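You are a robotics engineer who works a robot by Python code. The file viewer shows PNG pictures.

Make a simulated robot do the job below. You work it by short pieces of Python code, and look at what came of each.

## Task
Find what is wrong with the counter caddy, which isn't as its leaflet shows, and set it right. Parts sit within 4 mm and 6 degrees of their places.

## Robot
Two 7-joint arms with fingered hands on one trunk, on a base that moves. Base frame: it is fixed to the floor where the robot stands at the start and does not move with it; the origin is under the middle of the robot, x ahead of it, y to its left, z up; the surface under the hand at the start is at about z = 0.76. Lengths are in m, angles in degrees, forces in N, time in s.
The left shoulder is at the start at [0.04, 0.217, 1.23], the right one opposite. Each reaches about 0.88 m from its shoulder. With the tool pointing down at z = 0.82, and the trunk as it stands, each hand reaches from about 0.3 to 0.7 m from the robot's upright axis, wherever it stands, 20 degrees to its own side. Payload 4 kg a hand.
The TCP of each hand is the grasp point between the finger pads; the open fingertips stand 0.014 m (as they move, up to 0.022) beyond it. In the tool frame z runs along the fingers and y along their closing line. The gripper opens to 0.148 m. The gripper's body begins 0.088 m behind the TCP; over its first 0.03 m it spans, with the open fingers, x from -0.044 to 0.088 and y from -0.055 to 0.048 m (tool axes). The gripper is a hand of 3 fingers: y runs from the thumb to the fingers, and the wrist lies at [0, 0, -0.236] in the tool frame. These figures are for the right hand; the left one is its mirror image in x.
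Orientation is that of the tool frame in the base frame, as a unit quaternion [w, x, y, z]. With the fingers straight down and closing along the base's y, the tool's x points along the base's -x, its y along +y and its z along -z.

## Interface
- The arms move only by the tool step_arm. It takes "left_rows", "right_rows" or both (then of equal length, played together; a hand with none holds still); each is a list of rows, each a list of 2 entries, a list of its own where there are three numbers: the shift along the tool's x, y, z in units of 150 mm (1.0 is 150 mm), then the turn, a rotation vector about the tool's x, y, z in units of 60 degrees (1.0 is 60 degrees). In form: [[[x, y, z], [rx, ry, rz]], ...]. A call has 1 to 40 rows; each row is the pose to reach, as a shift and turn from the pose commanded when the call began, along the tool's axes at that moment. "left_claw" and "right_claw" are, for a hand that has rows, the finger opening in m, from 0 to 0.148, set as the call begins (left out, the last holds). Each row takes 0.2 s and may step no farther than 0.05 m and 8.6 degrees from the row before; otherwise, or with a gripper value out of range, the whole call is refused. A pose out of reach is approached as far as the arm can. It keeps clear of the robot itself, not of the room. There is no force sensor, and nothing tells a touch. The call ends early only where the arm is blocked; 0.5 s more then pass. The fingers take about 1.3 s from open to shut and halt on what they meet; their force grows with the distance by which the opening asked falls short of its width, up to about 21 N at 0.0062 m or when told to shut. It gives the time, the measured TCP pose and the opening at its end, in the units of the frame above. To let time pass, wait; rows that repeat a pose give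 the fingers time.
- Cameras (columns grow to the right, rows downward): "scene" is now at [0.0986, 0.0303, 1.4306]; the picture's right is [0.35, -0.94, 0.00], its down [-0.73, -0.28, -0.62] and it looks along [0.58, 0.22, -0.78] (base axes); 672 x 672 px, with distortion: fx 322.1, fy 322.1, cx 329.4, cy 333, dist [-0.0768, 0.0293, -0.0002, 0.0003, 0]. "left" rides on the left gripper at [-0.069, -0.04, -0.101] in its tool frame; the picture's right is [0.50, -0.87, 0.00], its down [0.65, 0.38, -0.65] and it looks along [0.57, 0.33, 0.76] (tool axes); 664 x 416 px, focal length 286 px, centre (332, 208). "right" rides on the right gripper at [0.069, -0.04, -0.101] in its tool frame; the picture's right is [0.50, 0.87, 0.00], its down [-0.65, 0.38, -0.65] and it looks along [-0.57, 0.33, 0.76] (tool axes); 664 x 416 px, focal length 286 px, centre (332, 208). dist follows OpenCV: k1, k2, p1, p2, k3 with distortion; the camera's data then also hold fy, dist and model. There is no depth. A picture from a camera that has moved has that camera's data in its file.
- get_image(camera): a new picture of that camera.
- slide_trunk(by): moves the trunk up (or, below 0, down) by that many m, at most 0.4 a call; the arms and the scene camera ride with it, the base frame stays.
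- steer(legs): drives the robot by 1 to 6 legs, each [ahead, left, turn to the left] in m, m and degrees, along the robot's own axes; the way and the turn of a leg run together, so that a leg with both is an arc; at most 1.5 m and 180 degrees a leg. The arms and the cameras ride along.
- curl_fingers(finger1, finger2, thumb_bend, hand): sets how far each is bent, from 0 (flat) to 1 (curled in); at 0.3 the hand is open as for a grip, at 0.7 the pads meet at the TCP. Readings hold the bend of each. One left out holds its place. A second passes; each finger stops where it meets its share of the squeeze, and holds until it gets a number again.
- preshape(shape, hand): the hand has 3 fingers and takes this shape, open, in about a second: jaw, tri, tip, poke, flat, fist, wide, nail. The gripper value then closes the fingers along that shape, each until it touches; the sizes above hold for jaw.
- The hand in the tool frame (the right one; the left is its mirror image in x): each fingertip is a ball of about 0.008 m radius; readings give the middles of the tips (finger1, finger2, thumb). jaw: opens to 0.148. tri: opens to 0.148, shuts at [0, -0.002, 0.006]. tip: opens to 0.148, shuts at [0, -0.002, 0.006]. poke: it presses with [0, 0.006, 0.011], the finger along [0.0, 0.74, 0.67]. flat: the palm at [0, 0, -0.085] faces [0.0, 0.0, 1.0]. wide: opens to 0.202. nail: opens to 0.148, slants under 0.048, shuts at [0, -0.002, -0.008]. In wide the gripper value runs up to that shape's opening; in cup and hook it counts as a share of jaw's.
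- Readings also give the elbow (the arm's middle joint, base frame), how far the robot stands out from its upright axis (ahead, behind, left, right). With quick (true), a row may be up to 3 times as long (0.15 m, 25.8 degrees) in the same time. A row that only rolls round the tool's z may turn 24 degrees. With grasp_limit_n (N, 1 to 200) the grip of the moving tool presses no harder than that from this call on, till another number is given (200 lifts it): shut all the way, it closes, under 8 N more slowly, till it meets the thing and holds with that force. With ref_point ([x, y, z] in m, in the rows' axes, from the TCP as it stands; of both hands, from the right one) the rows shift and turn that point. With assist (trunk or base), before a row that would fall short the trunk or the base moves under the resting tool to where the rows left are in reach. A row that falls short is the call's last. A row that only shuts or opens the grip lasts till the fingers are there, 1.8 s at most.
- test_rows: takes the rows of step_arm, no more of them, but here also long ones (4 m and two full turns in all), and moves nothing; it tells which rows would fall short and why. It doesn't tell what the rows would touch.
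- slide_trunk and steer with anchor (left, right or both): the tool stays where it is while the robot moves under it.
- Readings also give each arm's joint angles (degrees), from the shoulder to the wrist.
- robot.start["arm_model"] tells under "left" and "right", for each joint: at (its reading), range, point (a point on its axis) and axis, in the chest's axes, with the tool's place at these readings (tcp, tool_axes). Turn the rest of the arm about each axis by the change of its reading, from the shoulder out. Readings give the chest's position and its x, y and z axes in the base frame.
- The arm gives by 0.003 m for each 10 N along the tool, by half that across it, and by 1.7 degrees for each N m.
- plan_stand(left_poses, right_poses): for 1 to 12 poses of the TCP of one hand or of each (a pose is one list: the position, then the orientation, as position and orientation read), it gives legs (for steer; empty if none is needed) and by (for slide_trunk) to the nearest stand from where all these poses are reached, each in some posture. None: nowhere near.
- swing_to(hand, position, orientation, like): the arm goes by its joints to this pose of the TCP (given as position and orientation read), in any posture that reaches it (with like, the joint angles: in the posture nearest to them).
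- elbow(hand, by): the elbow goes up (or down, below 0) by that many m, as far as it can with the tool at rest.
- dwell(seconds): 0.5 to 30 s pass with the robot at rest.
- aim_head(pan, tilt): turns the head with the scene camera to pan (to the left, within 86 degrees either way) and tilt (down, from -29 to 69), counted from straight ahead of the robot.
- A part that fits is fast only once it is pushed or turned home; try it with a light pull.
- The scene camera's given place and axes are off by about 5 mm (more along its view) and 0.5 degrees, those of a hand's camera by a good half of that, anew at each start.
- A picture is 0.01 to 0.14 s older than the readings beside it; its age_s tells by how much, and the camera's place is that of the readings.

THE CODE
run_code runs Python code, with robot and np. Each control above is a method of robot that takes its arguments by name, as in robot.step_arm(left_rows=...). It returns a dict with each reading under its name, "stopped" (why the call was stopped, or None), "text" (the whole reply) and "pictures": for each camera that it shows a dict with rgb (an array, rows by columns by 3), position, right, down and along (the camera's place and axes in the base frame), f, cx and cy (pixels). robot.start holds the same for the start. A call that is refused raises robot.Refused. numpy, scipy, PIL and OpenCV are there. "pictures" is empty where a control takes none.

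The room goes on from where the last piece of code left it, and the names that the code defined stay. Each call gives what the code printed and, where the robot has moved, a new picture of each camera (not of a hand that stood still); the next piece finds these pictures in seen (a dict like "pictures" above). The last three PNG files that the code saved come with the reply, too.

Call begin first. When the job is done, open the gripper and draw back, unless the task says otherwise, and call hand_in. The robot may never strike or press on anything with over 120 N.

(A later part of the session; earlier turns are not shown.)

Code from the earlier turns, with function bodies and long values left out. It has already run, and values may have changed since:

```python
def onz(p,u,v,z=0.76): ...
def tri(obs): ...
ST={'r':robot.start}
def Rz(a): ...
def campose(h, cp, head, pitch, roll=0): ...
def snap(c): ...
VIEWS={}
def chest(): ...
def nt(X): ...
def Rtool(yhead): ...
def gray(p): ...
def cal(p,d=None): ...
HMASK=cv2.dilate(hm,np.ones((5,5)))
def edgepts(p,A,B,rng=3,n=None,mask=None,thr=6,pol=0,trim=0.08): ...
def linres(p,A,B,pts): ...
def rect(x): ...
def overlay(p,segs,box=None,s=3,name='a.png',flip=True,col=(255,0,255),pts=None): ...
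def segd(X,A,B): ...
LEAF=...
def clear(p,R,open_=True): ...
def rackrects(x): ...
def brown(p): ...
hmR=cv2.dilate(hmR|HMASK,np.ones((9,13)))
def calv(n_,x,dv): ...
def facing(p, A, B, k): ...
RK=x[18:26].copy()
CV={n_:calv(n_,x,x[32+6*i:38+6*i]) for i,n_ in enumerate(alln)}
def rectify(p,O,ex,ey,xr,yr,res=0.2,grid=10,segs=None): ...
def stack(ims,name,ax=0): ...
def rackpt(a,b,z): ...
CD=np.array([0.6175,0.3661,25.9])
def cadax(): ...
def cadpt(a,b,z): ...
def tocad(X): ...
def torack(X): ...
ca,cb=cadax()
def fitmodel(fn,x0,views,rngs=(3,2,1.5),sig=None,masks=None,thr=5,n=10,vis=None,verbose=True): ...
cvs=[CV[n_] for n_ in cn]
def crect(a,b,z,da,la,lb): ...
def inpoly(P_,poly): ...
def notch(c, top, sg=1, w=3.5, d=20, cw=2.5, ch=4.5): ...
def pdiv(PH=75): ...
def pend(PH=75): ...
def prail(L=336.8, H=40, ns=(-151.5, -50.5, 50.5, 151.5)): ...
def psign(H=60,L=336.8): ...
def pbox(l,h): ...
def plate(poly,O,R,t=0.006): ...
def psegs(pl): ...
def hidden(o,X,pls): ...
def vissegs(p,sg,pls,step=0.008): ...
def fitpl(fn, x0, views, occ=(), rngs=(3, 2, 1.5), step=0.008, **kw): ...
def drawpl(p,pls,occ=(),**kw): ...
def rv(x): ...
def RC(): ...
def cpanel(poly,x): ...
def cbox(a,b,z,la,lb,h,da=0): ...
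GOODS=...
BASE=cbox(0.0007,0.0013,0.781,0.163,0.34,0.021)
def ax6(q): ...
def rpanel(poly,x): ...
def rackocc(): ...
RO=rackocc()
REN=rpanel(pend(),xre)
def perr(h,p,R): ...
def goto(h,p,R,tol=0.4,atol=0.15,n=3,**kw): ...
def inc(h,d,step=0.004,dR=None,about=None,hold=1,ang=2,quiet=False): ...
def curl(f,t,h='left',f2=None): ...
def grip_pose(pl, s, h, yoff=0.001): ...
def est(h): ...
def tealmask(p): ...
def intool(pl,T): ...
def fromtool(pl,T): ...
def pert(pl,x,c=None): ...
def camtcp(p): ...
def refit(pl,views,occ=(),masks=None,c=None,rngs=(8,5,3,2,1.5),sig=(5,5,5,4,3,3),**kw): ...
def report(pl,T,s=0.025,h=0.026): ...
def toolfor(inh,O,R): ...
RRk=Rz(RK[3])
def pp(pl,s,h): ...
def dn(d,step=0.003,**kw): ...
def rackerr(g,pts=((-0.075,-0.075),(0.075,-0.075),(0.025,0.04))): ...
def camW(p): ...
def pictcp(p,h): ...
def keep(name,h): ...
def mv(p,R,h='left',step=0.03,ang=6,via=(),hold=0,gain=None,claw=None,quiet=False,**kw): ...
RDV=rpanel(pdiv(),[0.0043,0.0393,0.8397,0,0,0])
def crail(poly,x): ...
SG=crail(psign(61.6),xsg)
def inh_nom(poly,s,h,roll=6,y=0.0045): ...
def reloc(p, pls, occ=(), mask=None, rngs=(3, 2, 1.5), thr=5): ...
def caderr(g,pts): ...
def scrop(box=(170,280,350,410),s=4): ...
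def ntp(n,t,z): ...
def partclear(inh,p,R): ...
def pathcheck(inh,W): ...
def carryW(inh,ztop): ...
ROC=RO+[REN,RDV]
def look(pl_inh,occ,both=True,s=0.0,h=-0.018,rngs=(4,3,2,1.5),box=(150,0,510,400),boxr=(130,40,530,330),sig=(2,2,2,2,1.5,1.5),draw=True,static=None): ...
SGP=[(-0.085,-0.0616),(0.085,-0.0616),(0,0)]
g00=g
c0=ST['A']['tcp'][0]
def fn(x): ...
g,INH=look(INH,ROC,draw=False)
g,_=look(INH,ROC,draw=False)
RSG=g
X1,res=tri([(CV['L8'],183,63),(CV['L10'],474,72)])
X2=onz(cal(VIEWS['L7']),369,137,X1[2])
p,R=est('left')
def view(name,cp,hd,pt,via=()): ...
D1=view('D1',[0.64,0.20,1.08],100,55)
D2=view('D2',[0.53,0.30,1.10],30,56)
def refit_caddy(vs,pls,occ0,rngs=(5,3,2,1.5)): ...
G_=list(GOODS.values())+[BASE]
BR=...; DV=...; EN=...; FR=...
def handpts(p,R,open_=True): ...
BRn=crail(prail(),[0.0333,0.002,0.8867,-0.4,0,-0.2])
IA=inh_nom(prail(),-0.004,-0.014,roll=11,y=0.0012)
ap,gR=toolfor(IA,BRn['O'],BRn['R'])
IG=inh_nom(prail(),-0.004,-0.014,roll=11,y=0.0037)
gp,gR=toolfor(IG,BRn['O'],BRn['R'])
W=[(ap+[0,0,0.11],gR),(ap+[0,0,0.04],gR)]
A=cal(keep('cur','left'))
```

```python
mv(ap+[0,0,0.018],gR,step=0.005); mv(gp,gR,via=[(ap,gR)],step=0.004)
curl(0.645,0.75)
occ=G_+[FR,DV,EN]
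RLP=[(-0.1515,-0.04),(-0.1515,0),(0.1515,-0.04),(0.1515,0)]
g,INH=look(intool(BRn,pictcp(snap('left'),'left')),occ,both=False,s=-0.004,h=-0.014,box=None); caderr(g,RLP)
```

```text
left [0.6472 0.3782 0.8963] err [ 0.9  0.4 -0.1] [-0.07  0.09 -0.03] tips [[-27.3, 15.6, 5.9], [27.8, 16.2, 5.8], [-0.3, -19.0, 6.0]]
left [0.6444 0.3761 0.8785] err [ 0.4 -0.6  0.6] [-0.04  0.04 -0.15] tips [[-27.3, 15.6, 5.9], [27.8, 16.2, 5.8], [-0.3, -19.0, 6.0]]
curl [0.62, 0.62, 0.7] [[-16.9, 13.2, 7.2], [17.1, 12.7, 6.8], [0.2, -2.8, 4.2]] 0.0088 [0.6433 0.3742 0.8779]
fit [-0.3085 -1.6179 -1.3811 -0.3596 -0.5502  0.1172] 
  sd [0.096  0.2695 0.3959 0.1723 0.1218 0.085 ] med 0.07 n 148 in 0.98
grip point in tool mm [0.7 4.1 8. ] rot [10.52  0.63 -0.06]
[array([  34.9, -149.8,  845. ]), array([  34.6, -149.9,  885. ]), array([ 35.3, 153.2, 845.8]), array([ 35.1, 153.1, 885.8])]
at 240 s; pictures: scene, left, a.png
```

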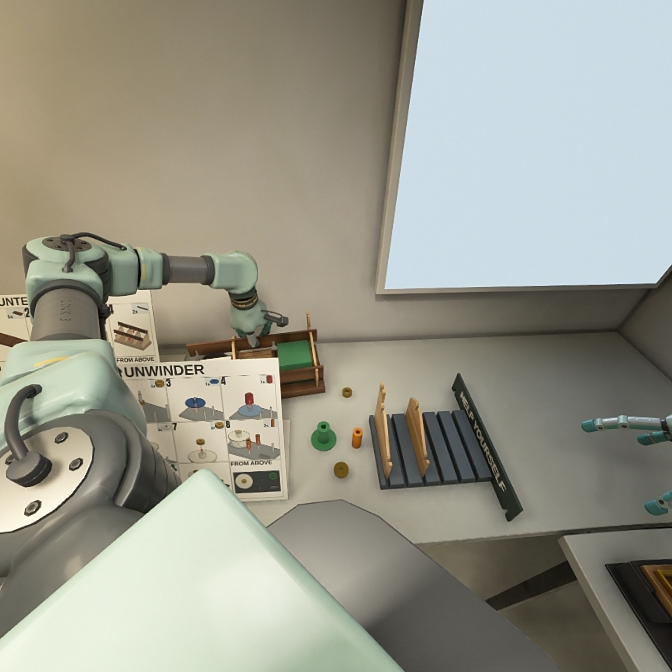

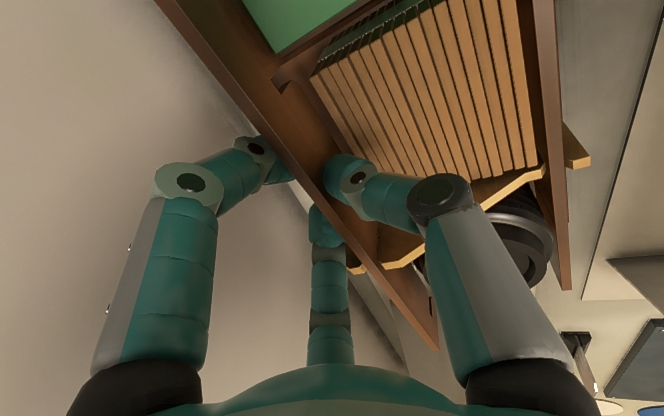

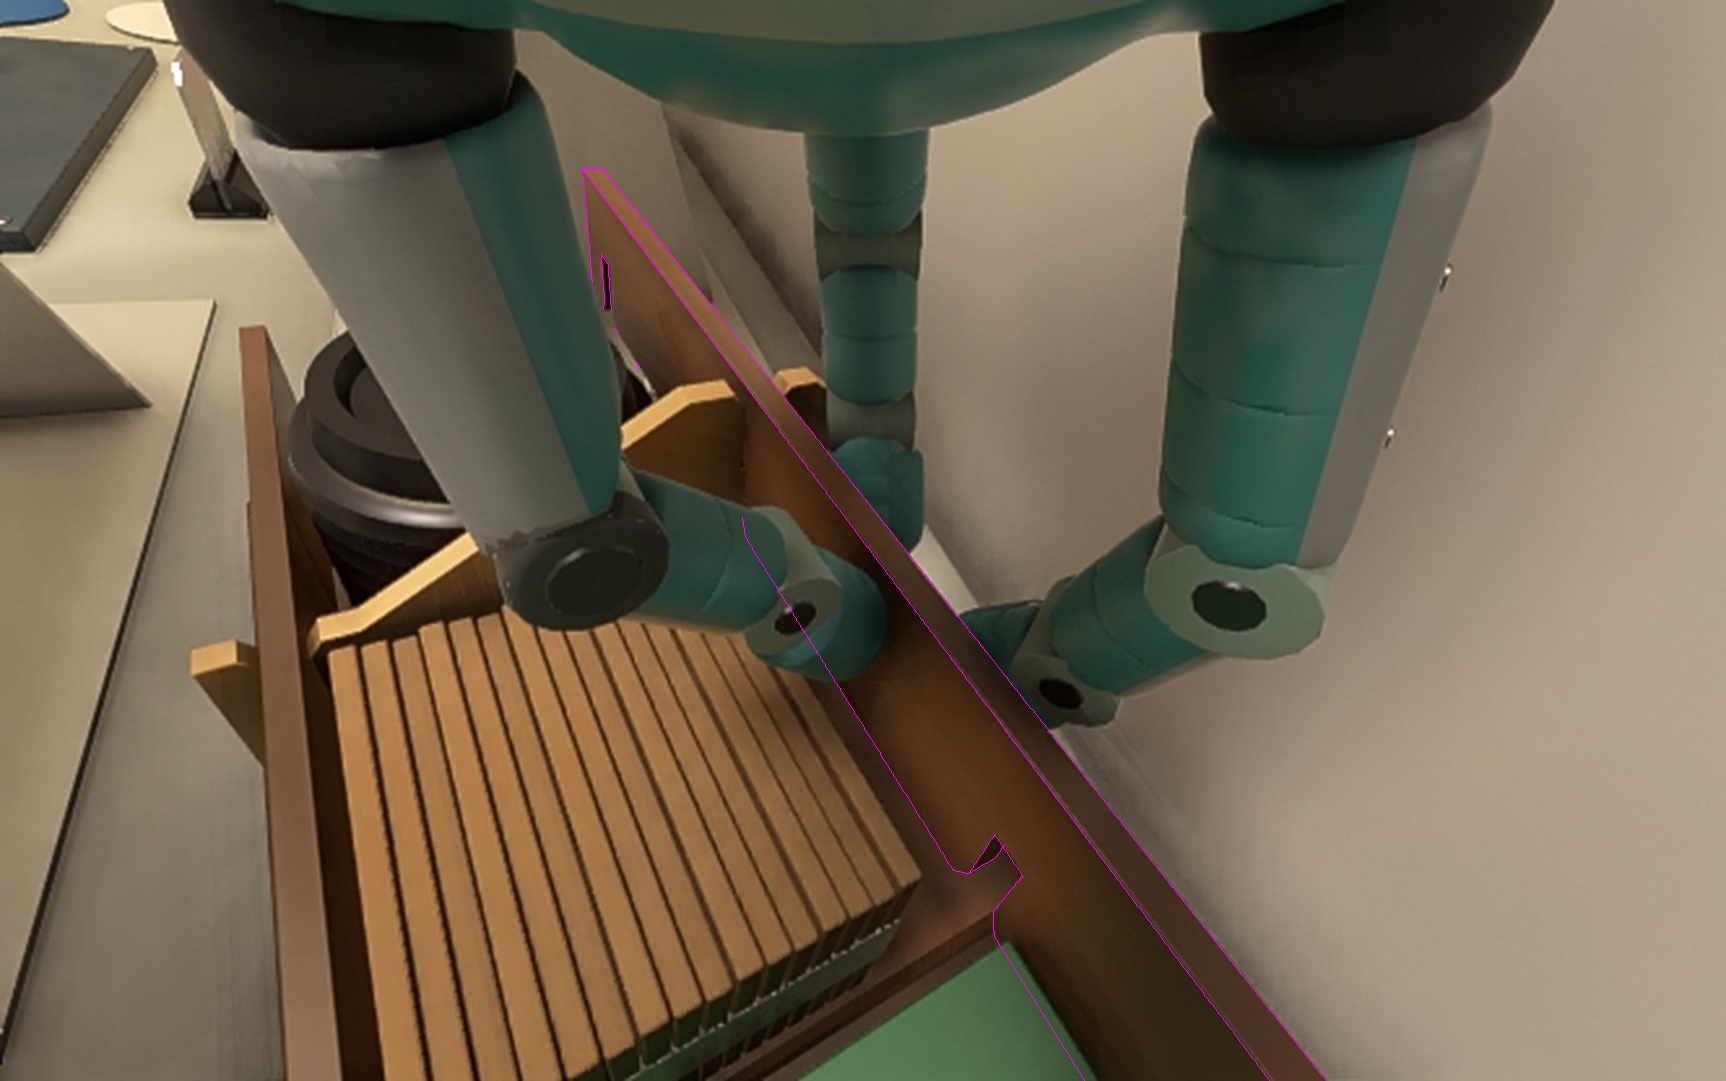

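```python
ims=[scrop()]
dn(-0.001*ca+[0,0,0.001],gain=0); dn([0,0,0.011],step=0.002,gain=0); ims.append(scrop()); stack(ims,'b.png',1)
g,INH=look(INH,occ,both=False,s=-0.004,h=-0.014,draw=False); caderr(g,RLP)
drawpl(ST['A'],[g,DV,FR],G_,s=2,name='a.png');
```

```text
left [0.6436 0.3753 0.8786] err [ 0.2 -0.7 -0.6] [-0.01 -0.09  0.12] tips [[-16.9, 13.2, 7.2], [17.1, 12.7, 6.8], [0.2, -2.8, 4.2]]
left [0.6436 0.3754 0.8901] err [ 0.3 -0.6 -0.1] [-0.12 -0.1   0.01] tips [[-16.9, 13.2, 7.2], [17.1, 12.7, 6.8], [0.2, -2.8, 4.2]]
fit [-0.0422  0.3885  0.2058 -0.2428  0.1052 -0.0303] 
  sd [0.0852 0.238  0.3501 0.1353 0.1075 0.0709] med 0.1 n 167 in 0.98
grip point in tool mm [0.7 3.8 7.7] rot [10.27  0.53 -0.04]
[array([  32.8, -149.4,  858.2]), array([  32.3, -149.3,  898.2]), array([ 33.8, 153.6, 857.9]), array([ 33.3, 153.7, 897.9])]
at 242 s; pictures: scene, left, b.png, a.png
```

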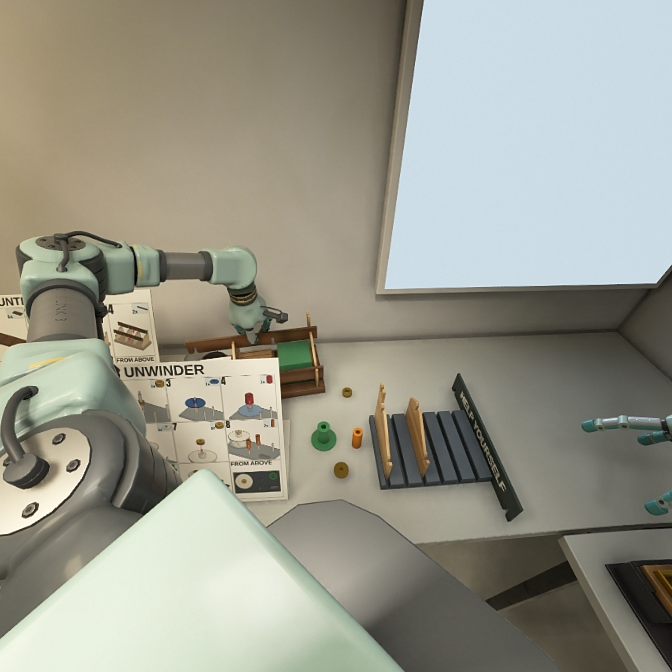

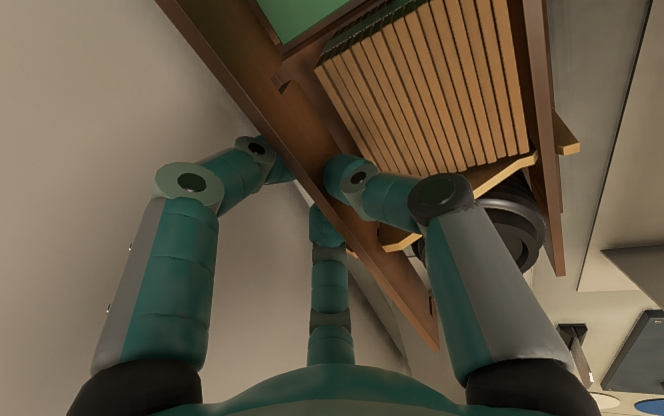

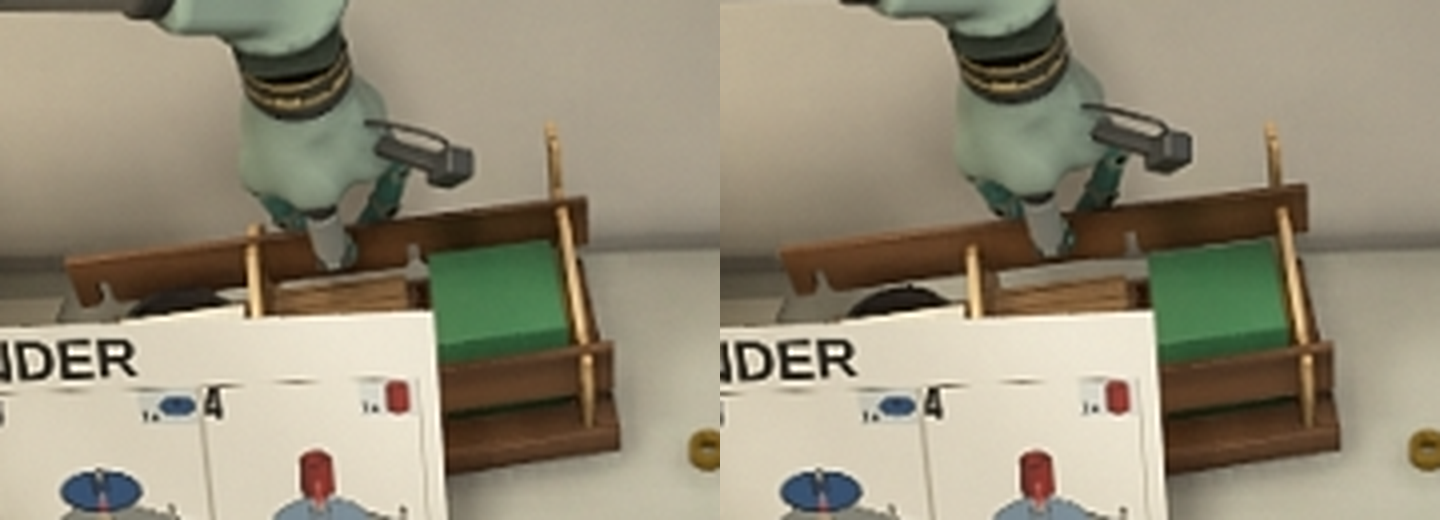

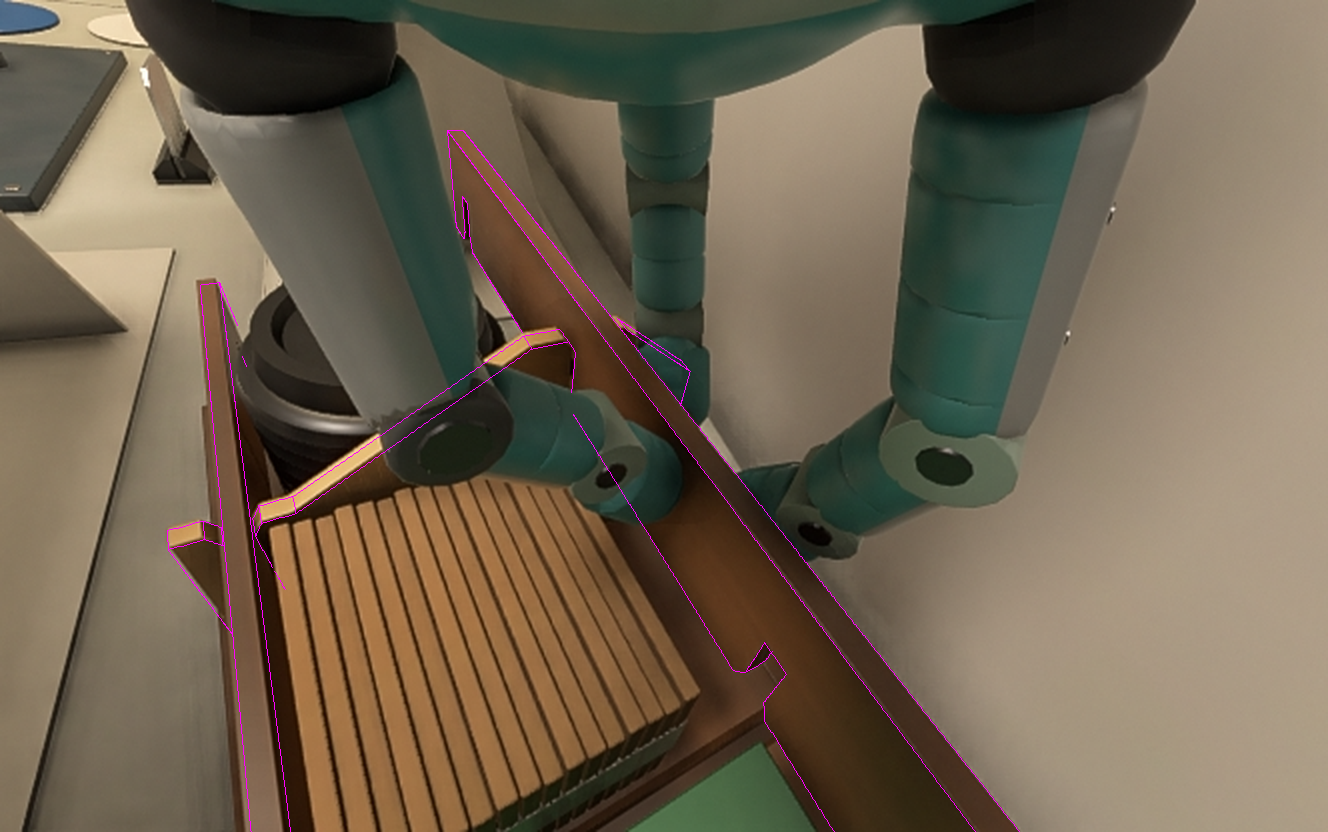

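```python
dn([0,0,0.032],step=0.004,gain=0); dn([0,0,0.065],step=0.012)
g,INH=look(INH,occ,both=False,s=-0.004,h=-0.014,draw=False)
W=carryW(INH,0.995)+[toolfor(INH,rackpt(0,-2*RK[5],0.98),RRk)]
pathcheck(INH,W)
mv(*W[1],via=W[:1],step=0.025,ang=4); mv(*W[3],via=W[2:3],step=0.025,ang=4)
mv(*toolfor(INH,rackpt(0,-2*RK[5],0.805+0.065),RRk),step=0.015)
ROC=RO+[REN,RDV,RSG]
g,INH=look(INH,ROC,s=-0.004,h=-0.014,static=RO); RP=[(-0.085,-0.04),(0.085,-0.04),(0,0)]; rackerr(g,RP); print(-2*RK[5])
```

```text
left [0.6439 0.3755 0.9224] err [ 0.6 -0.5  0.2] [-0.12 -0.02  0.07] tips [[-16.9, 13.2, 7.2], [17.1, 12.7, 6.8], [0.2, -2.8, 4.2]]
left [0.6419 0.3767 0.9876] err [-1.5  0.7  0.4] [-0.09 -0.02  0.1 ] tips [[-16.9, 13.2, 7.2], [17.1, 12.7, 6.8], [0.2, -2.8, 4.2]]
fit [ 0.0129 -0.2197 -0.4082 -0.013  -0.0625  0.0443] 
  sd [0.0847 0.1993 0.2977 0.1217 0.0948 0.0612] med 0.06 n 181 in 0.95
grip point in tool mm [0.7 4.  8.2] rot [10.26  0.59 -0.08]
part leaf/wall/zmin, hand leaf/wall [0.074 0.091 0.954 0.09  0.09 ]
part leaf/wall/zmin, hand leaf/wall [0.148 0.134 0.955 0.081 0.131]
part leaf/wall/zmin, hand leaf/wall [0.163 0.101 0.955 0.169 0.15 ]
part leaf/wall/zmin, hand leaf/wall [0.283 0.109 0.94  0.236 0.211]
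left [0.6402 0.0846 0.9888] err [ 0.  -1.4  0.4] [ 0.05  0.   -0.23] tips [[-16.9, 13.2, 7.2], [17.1, 12.7, 6.8], [0.2, -2.8, 4.2]]
left [ 0.5427 -0.1659  0.9724] err [ 2.  -1.6 -0.9] [0.03 0.15 0.11] tips [[-16.9, 13.2, 7.2], [17.1, 12.7, 6.8], [0.2, -2.8, 4.2]]
left [ 0.5412 -0.1629  0.8621] err [ 0.5  1.4 -1.2] [0.01 0.15 0.05] tips [[-16.9, 13.2, 7.2], [17.1, 12.7, 6.8], [0.2, -2.8, 4.2]]
reloc [-0.53 -1.   -0.87 -0.01  0.03 -0.01]
reloc [-0.16 -0.66 -0.06  0.    0.    0.  ]
fit [-0.2278  0.5135  0.931  -0.084   0.1208 -0.1116] 
  sd [0.0644 0.0394 0.0554 0.0767 0.0317 0.02  ] med 0.24 n 355 in 0.79
grip point in tool mm [0.4 3.7 7.2] rot [10.18  0.46  0.02]
[array([-84.4, -75.3, 829.5]), array([ 85.6, -75.5, 828.6]), array([  0.8, -75.3, 869.1])]
-0.0762888169116992
at 257 s; pictures: scene, left, a.png, b.png
```

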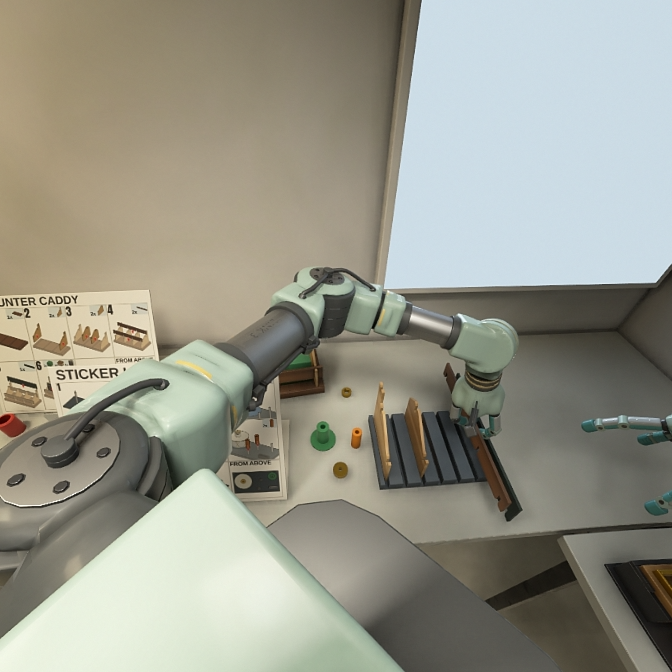

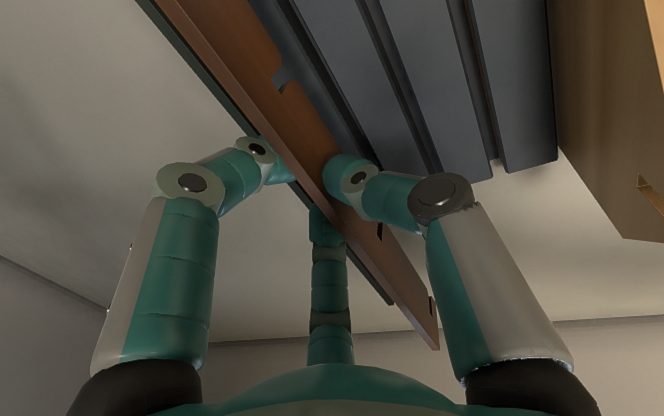

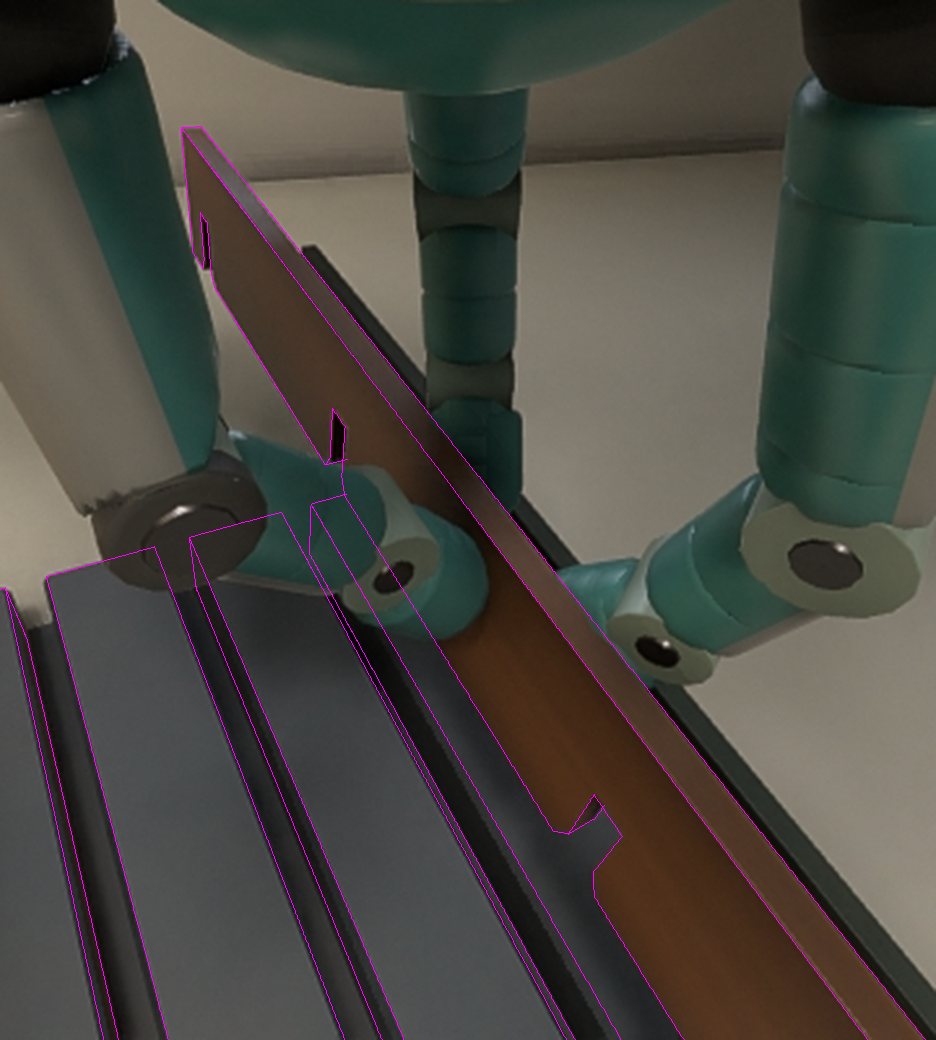

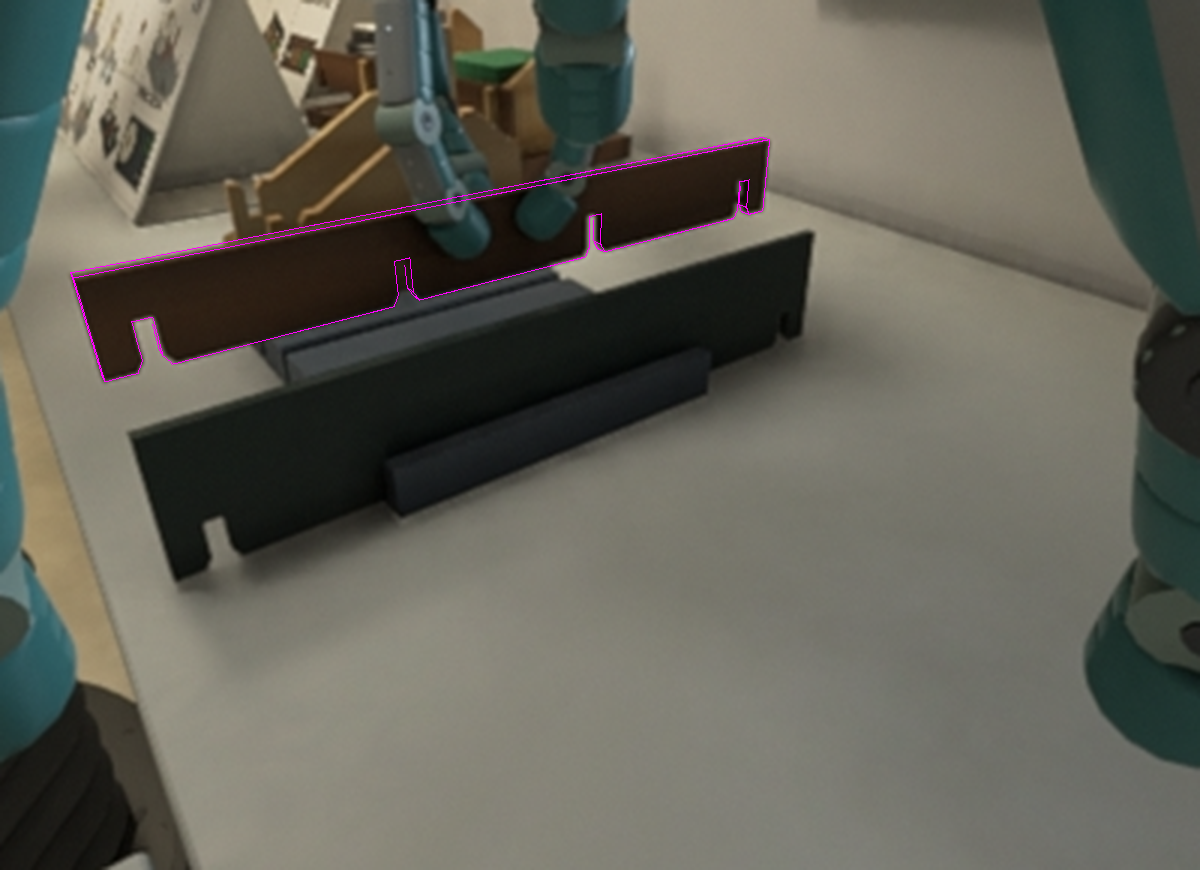

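```python
def tipz(p,R,tips): return [round(float((p+R@np.array(t)/1000)[2]-0.008),4) for t in tips]
tp,tR=toolfor(INH,rackpt(0,-2*RK[5],0.8085),RRk)
print(tipz(tp,tR,[(17,13,7.2),(0,-2.8,4.2),(25,14,6),(0,-14,6),(0,-19,6)]))
mv(tp+[0,0,0.024],tR,step=0.008)
g,INH=look(INH,ROC,both=False,s=-0.004,h=-0.014,static=RO,draw=False); rackerr(g,RP)
if max(abs(torack(pp(g,s,h))[1]+2*RK[5]) for s,h in RP[:2])<0.0014:
    dn([0,0,0.7690-pp(g,0,-0.04)[2]],gain=0)
    g,INH=look(INH,ROC,both=False,s=-0.004,h=-0.014,static=RO,draw=False); rackerr(g,RP)
    curl(0.58,0.665)
    dn([0,0,0.03],step=0.005)
    A=cal(keep('cur','left')); RBR=refit(plate(prail(),rackpt(0,-2*RK[5],0.805),RRk),[A],ROC,[tealmask(A)],rngs=(6,4,2,1.5),sig=(2,2,.5,4,.3,1)); rackerr(RBR,RP)
    drawpl(A,[RBR,RSG],RO,s=2,name='a.png')
```

```text
[0.788, 0.7883, 0.7893, 0.7845, 0.7837]
left [ 0.541  -0.165   0.8247] err [-0.1 -0.3 -0.3] [ 0.05 -0.18 -0.07] tips [[-16.9, 13.2, 7.2], [17.1, 12.7, 6.8], [0.2, -2.8, 4.2]]
reloc [-0.68 -0.7  -0.37 -0.02  0.03  0.02]
fit [ 0.1803 -0.0408 -0.2145 -0.0613  0.2091 -0.0423] 
  sd [0.0837 0.2185 0.3284 0.1338 0.1035 0.0644] med 0.14 n 171 in 0.89
grip point in tool mm [0.6 3.7 7.4] rot [10.12  0.25  0.05]
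[array([-85.6, -76.9, 792.1]), array([ 84.4, -77.2, 791.9]), array([ -0.6, -77. , 832. ])]
left [ 0.5401 -0.1648  0.8024] err [-1.   0.   0.7] [ 0.07 -0.08  0.09] tips [[-16.9, 13.2, 7.2], [17.0, 11.4, 7.2], [0.2, -2.8, 4.2]]
reloc [-0.06 -0.38  1.29  0.   -0.01  0.  ]
fit [ 0.8708 -0.229  -0.3895  0.0518 -0.0364 -0.0003] 
  sd [1.4521 0.3226 0.4788 0.198  0.2149 0.1463] med 0.13 n 139 in 0.94
grip point in tool mm [1.5 3.8 7.8] rot [10.17  0.29  0.05]
[array([-84.6, -76.5, 770.6]), array([ 85.4, -76.5, 770.9]), array([  0.3, -76.5, 810.8])]
curl [0.57, 0.57, 0.65] [[-27.4, 16.5, 5.5], [26.9, 15.6, 5.8], [-0.3, -14.8, 5.7]] 0.0269 [ 0.5398 -0.1653  0.8026]
left [ 0.5405 -0.1648  0.8335] err [-0.5  0.1  1.7] [-0.02 -0.15  0.08] tips [[-27.4, 16.5, 5.5], [26.9, 15.6, 5.8], [-0.3, -14.8, 5.7]]
fit [ 1.1692 -0.0671  0.1438 -0.4666 -0.0605 -0.0224] 
  sd [1.2745 0.2089 0.4181 0.2266 0.218  0.107 ] med 0.1 n 109 in 0.96
[array([-83.8, -76.6, 765.1]), array([ 86.2, -76.7, 765.2]), array([  1.2, -76.4, 805.1])]
at 264 s; pictures: scene, left, a.png
```

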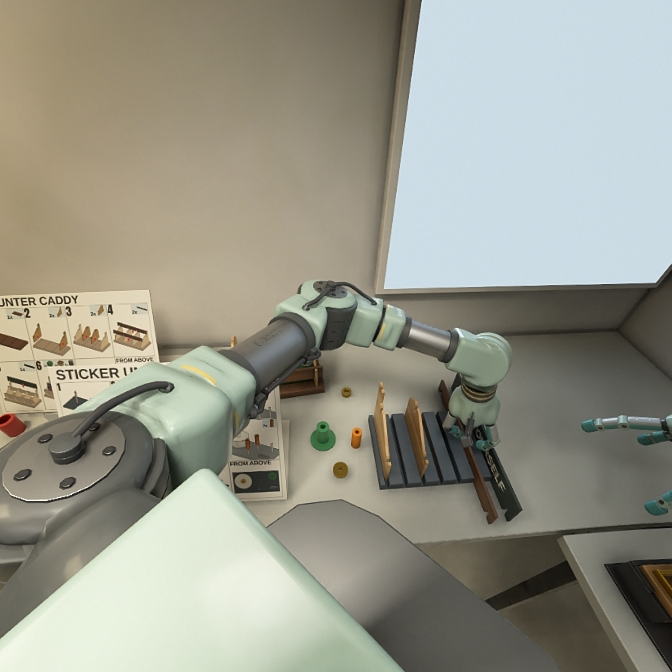

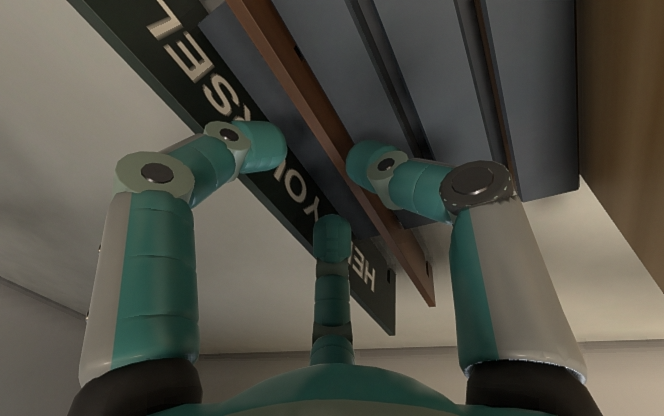

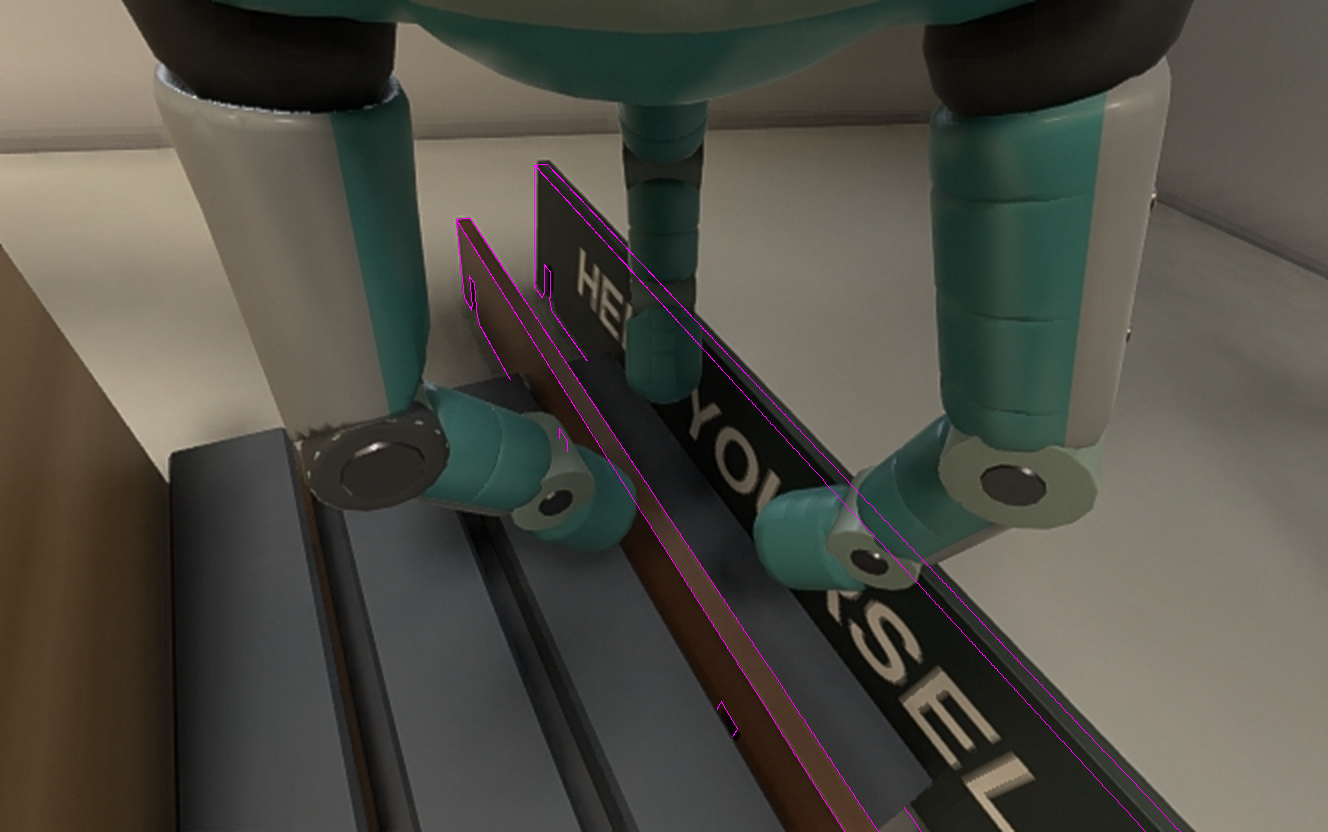

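```python
p,R=est('left')
mv([0.60,0.05,1.03],Rtool(-40),via=[(p+[0,0,0.16],R)],claw=0.148)
D1=view('D1',[0.66,0.21,1.06],105,55); D2=view('D2',[0.56,0.34,1.075],30,55); D3=view('D3',[0.585,0.49,1.09],-20,54)
DV,EN,FR=refit_caddy([D1,D2,D3],[DV,EN,FR],G_)
stack([rectify(v,cadpt(0,0,0.783),-cb,ca,(-190,190),(-95,95),0.3) for v in (D2,D3)],'a.png')
stack([rectify(v,cadpt(0,0,0.783),-cb,ca,(-190,190),(-95,95),0.3) for v in (D1,)],'b.png')
```

```text
left [0.6003 0.0509 1.0289] err [ 0.3  0.9 -1.1] [-0.11 -0.13 -0.11] tips [[-71.0, 40.3, 5.9], [71.2, 41.0, 5.4], [-0.2, -82.0, 5.8]]
Traceback (most recent call last):
  File "code67", line 4, in <module>
    D1=view('D1',[0.66,0.21,1.06],105,55); D2=view('D2',[0.56,0.34,1.075],30,55); D3=view('D3',[0.585,0.49,1.09],-20,54)
                                                                                     ~~~~^^^^^^^^^^^^^^^^^^^^^^^^^^^^^^^
  File "code61", line 8, in view
    pL,RL=campose('left',cp,hd,pt); c=clear(pL,RL); assert c['leaf']>0.02 and c['wall']>0.02,c
                                                           ^^^^^^^^^^^^^^^^^^^^^^^^^^^^^^^^^
AssertionError: {'leaf': 0.071, 'wall': 0.004, 'zmin': 0.961}
at 275 s; pictures: scene, left
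```

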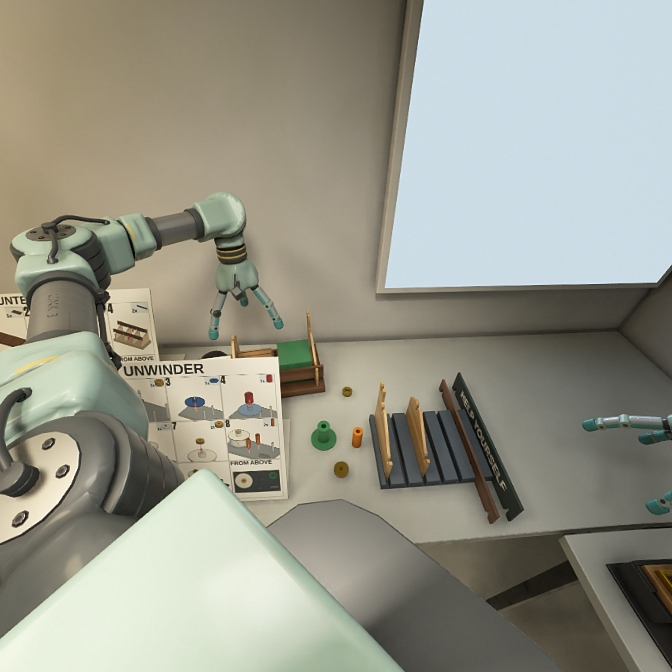

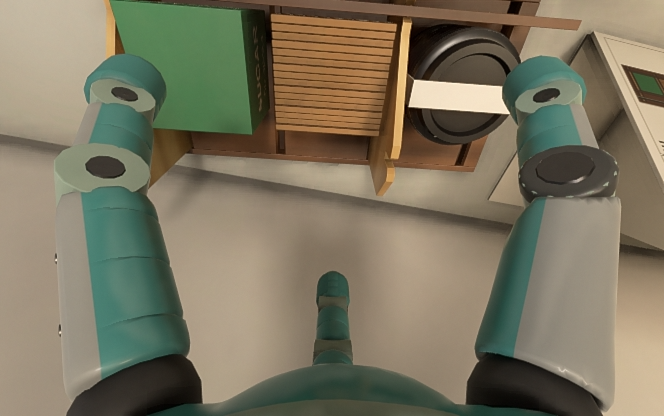

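```python
for v in (([0.525,0.51,1.08],5,55),([0.50,0.50,1.08],15,55)):
    print(clear(*campose('left',*v)))
D3=view('D3',[0.51,0.505,1.08],5,55)
DV,EN,FR=refit_caddy([D1,D2,D3],[DV,EN,FR],G_)
stack([rectify(v,cadpt(0,0,0.783),-cb,ca,(-190,190),(-95,95),0.3) for v in (D2,D3)],'a.png')
stack([rectify(v,cadpt(0,0,0.783),-cb,ca,(-190,190),(-95,95),0.3) for v in (D1,CV['C1'])],'b.png')
```

```text
{'leaf': 0.015, 'wall': 0.027, 'zmin': 0.948}
{'leaf': 0.046, 'wall': 0.05, 'zmin': 0.948}
O [  0.1  50.7 846.6] up [ 0.13 -0.12] dir 0.03
O [  -0.4 -149.7  848. ] up [0.99 0.21] dir 0.11
O [-63.2   2.4 840.6] up [-0.02 -0.54] dir 89.85
at 277 s; pictures: scene, left, a.png, b.png
```

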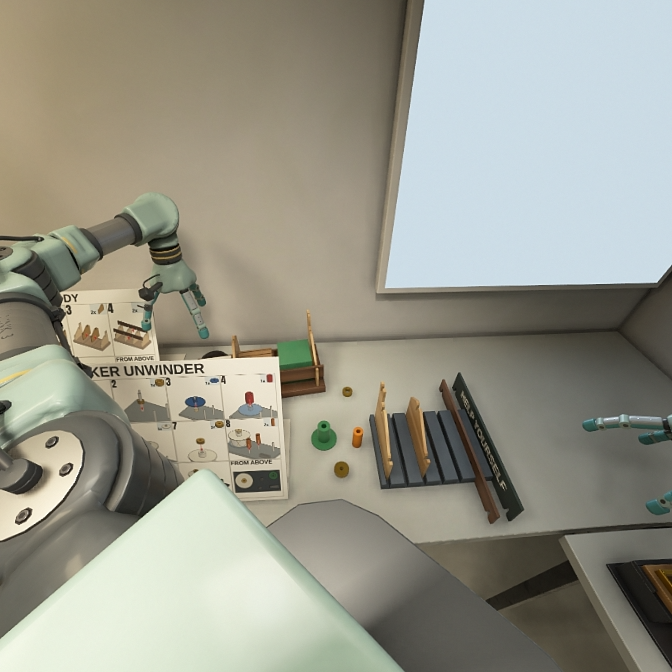

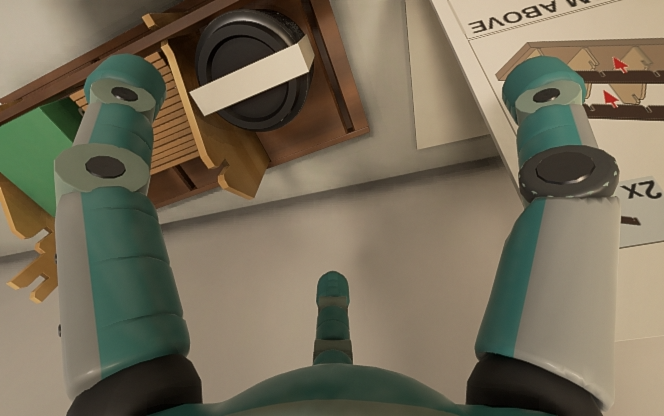

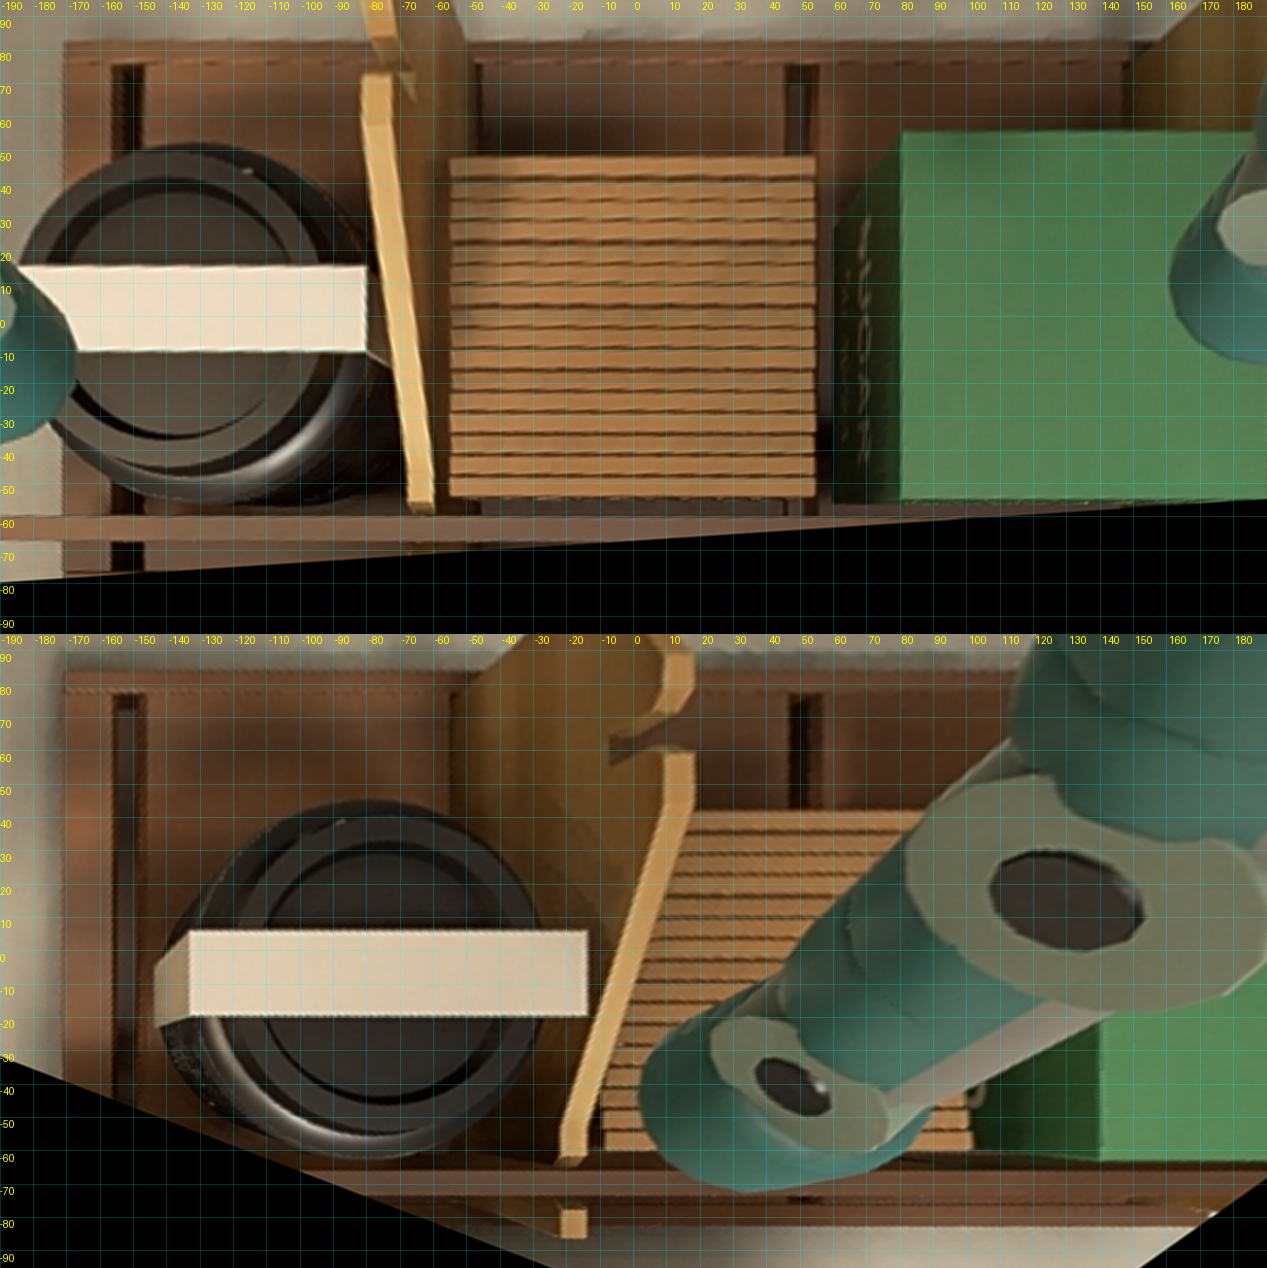

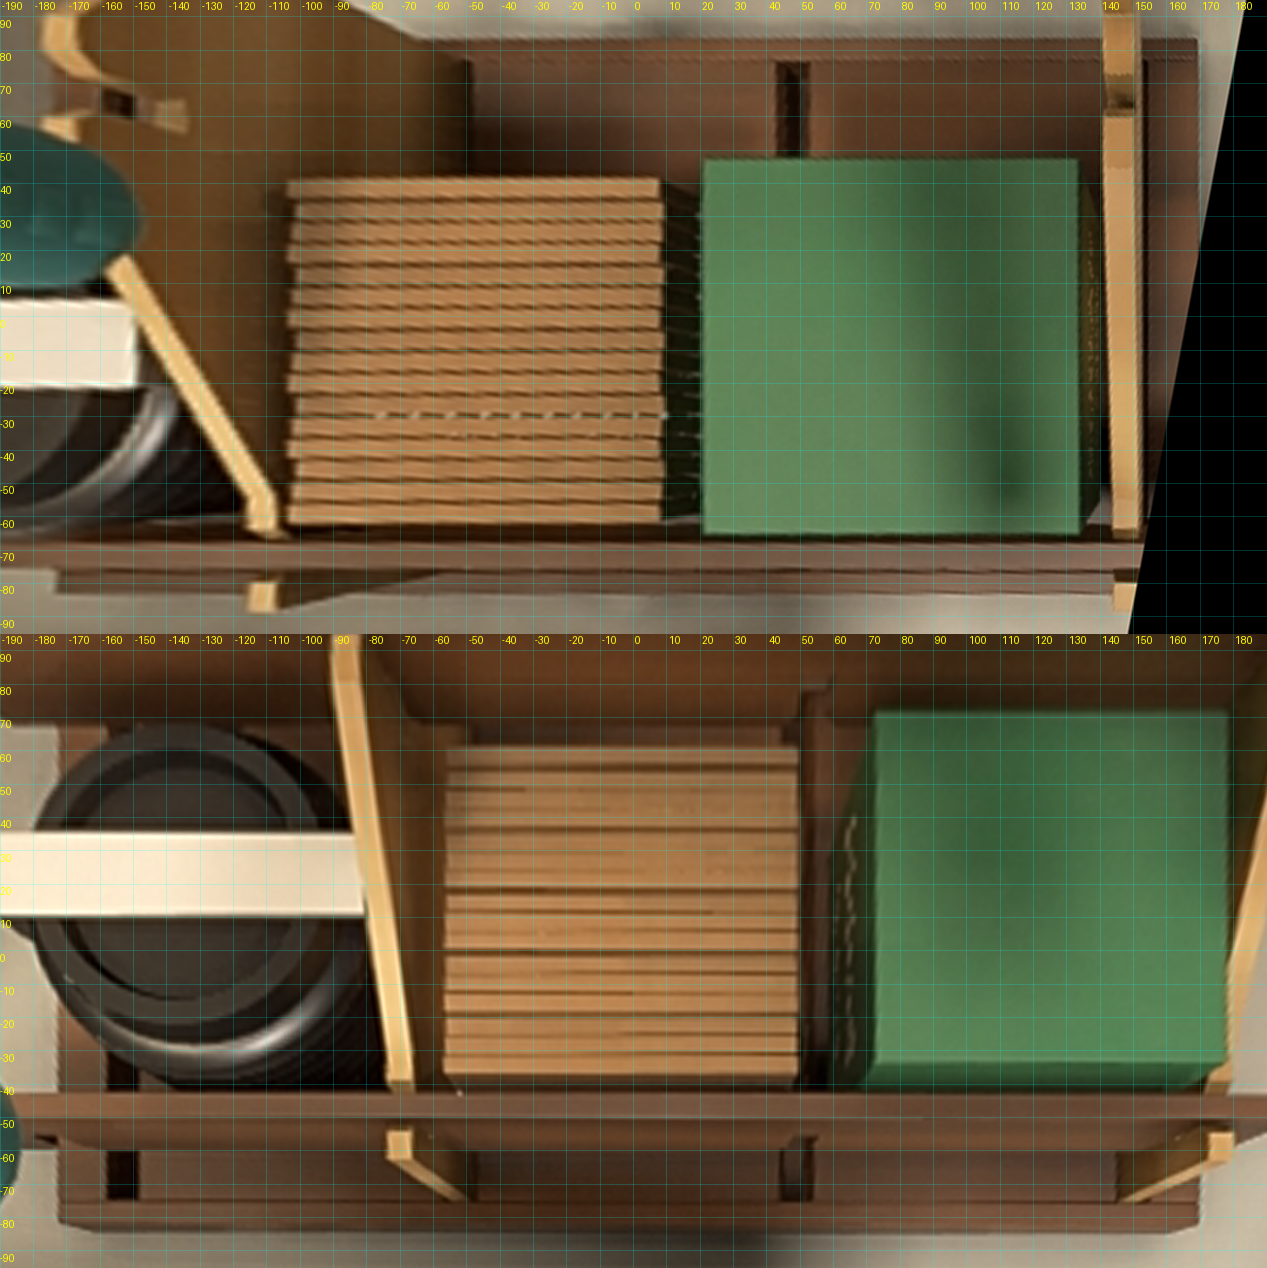

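```python
ALLC=cvs+[D1,D2,D3]; BRold=crail(prail(),[0.0335,0.0058,0.8864,0,0,0]); FRn=crail(prail(),[-0.0618,0.001,0.8462,0,0,-0.1])
def gsegs(x):
    a,b,z,da,gl,gw,pt,L,Wd=x; c=cadpt(a,b,z); R=RC()@Rz(da); out=[]
    for k in (1.5,-0.5):
        cc=c+R[:,1]*k*pt; out+=rect([cc[0],cc[1],z,CD[2]+da,gl,gw])
    return out+rect([c[0],c[1],z,CD[2]+da,Wd,L])
def gvis(p,A,B,k,x):
    oc=list(GOODS.values())+[FRn,DV,EN]+([BRold,SG] if any(p is q for q in cvs) else [])
    return [(a,b) for _,a,b in vissegs(p,[(A,B)],oc,0.005)]
xg=fitmodel(gsegs,[0.0003,0.001,0.783,0,0.153,0.0098,0.1005,0.341,0.166],ALLC,(2.5,2,1.5,1),sig=[.002,.002,.003,.5,.002,.002,.001,.003,.003],vis=gvis,thr=4)
stack([overlay(D3,gsegs(xg),(300,30,400,150),8,None),overlay(D2,gsegs(xg),(240,80,340,200),8,None)],'a.png',1)
stack([overlay(D3,[],(300,30,400,150),8,None),overlay(D2,[],(240,80,340,200),8,None)],'b.png',1)
```

```text
fit [ 0.0003  0.0012  0.7845 -0.1089  0.1518  0.0102  0.1002  0.3411  0.1655] 
  sd [0.     0.     0.0001 0.0115 0.0002 0.0001 0.     0.0001 0.0001] med 0.29 n 1505 in 0.78
at 277 s; pictures: a.png, b.png
```

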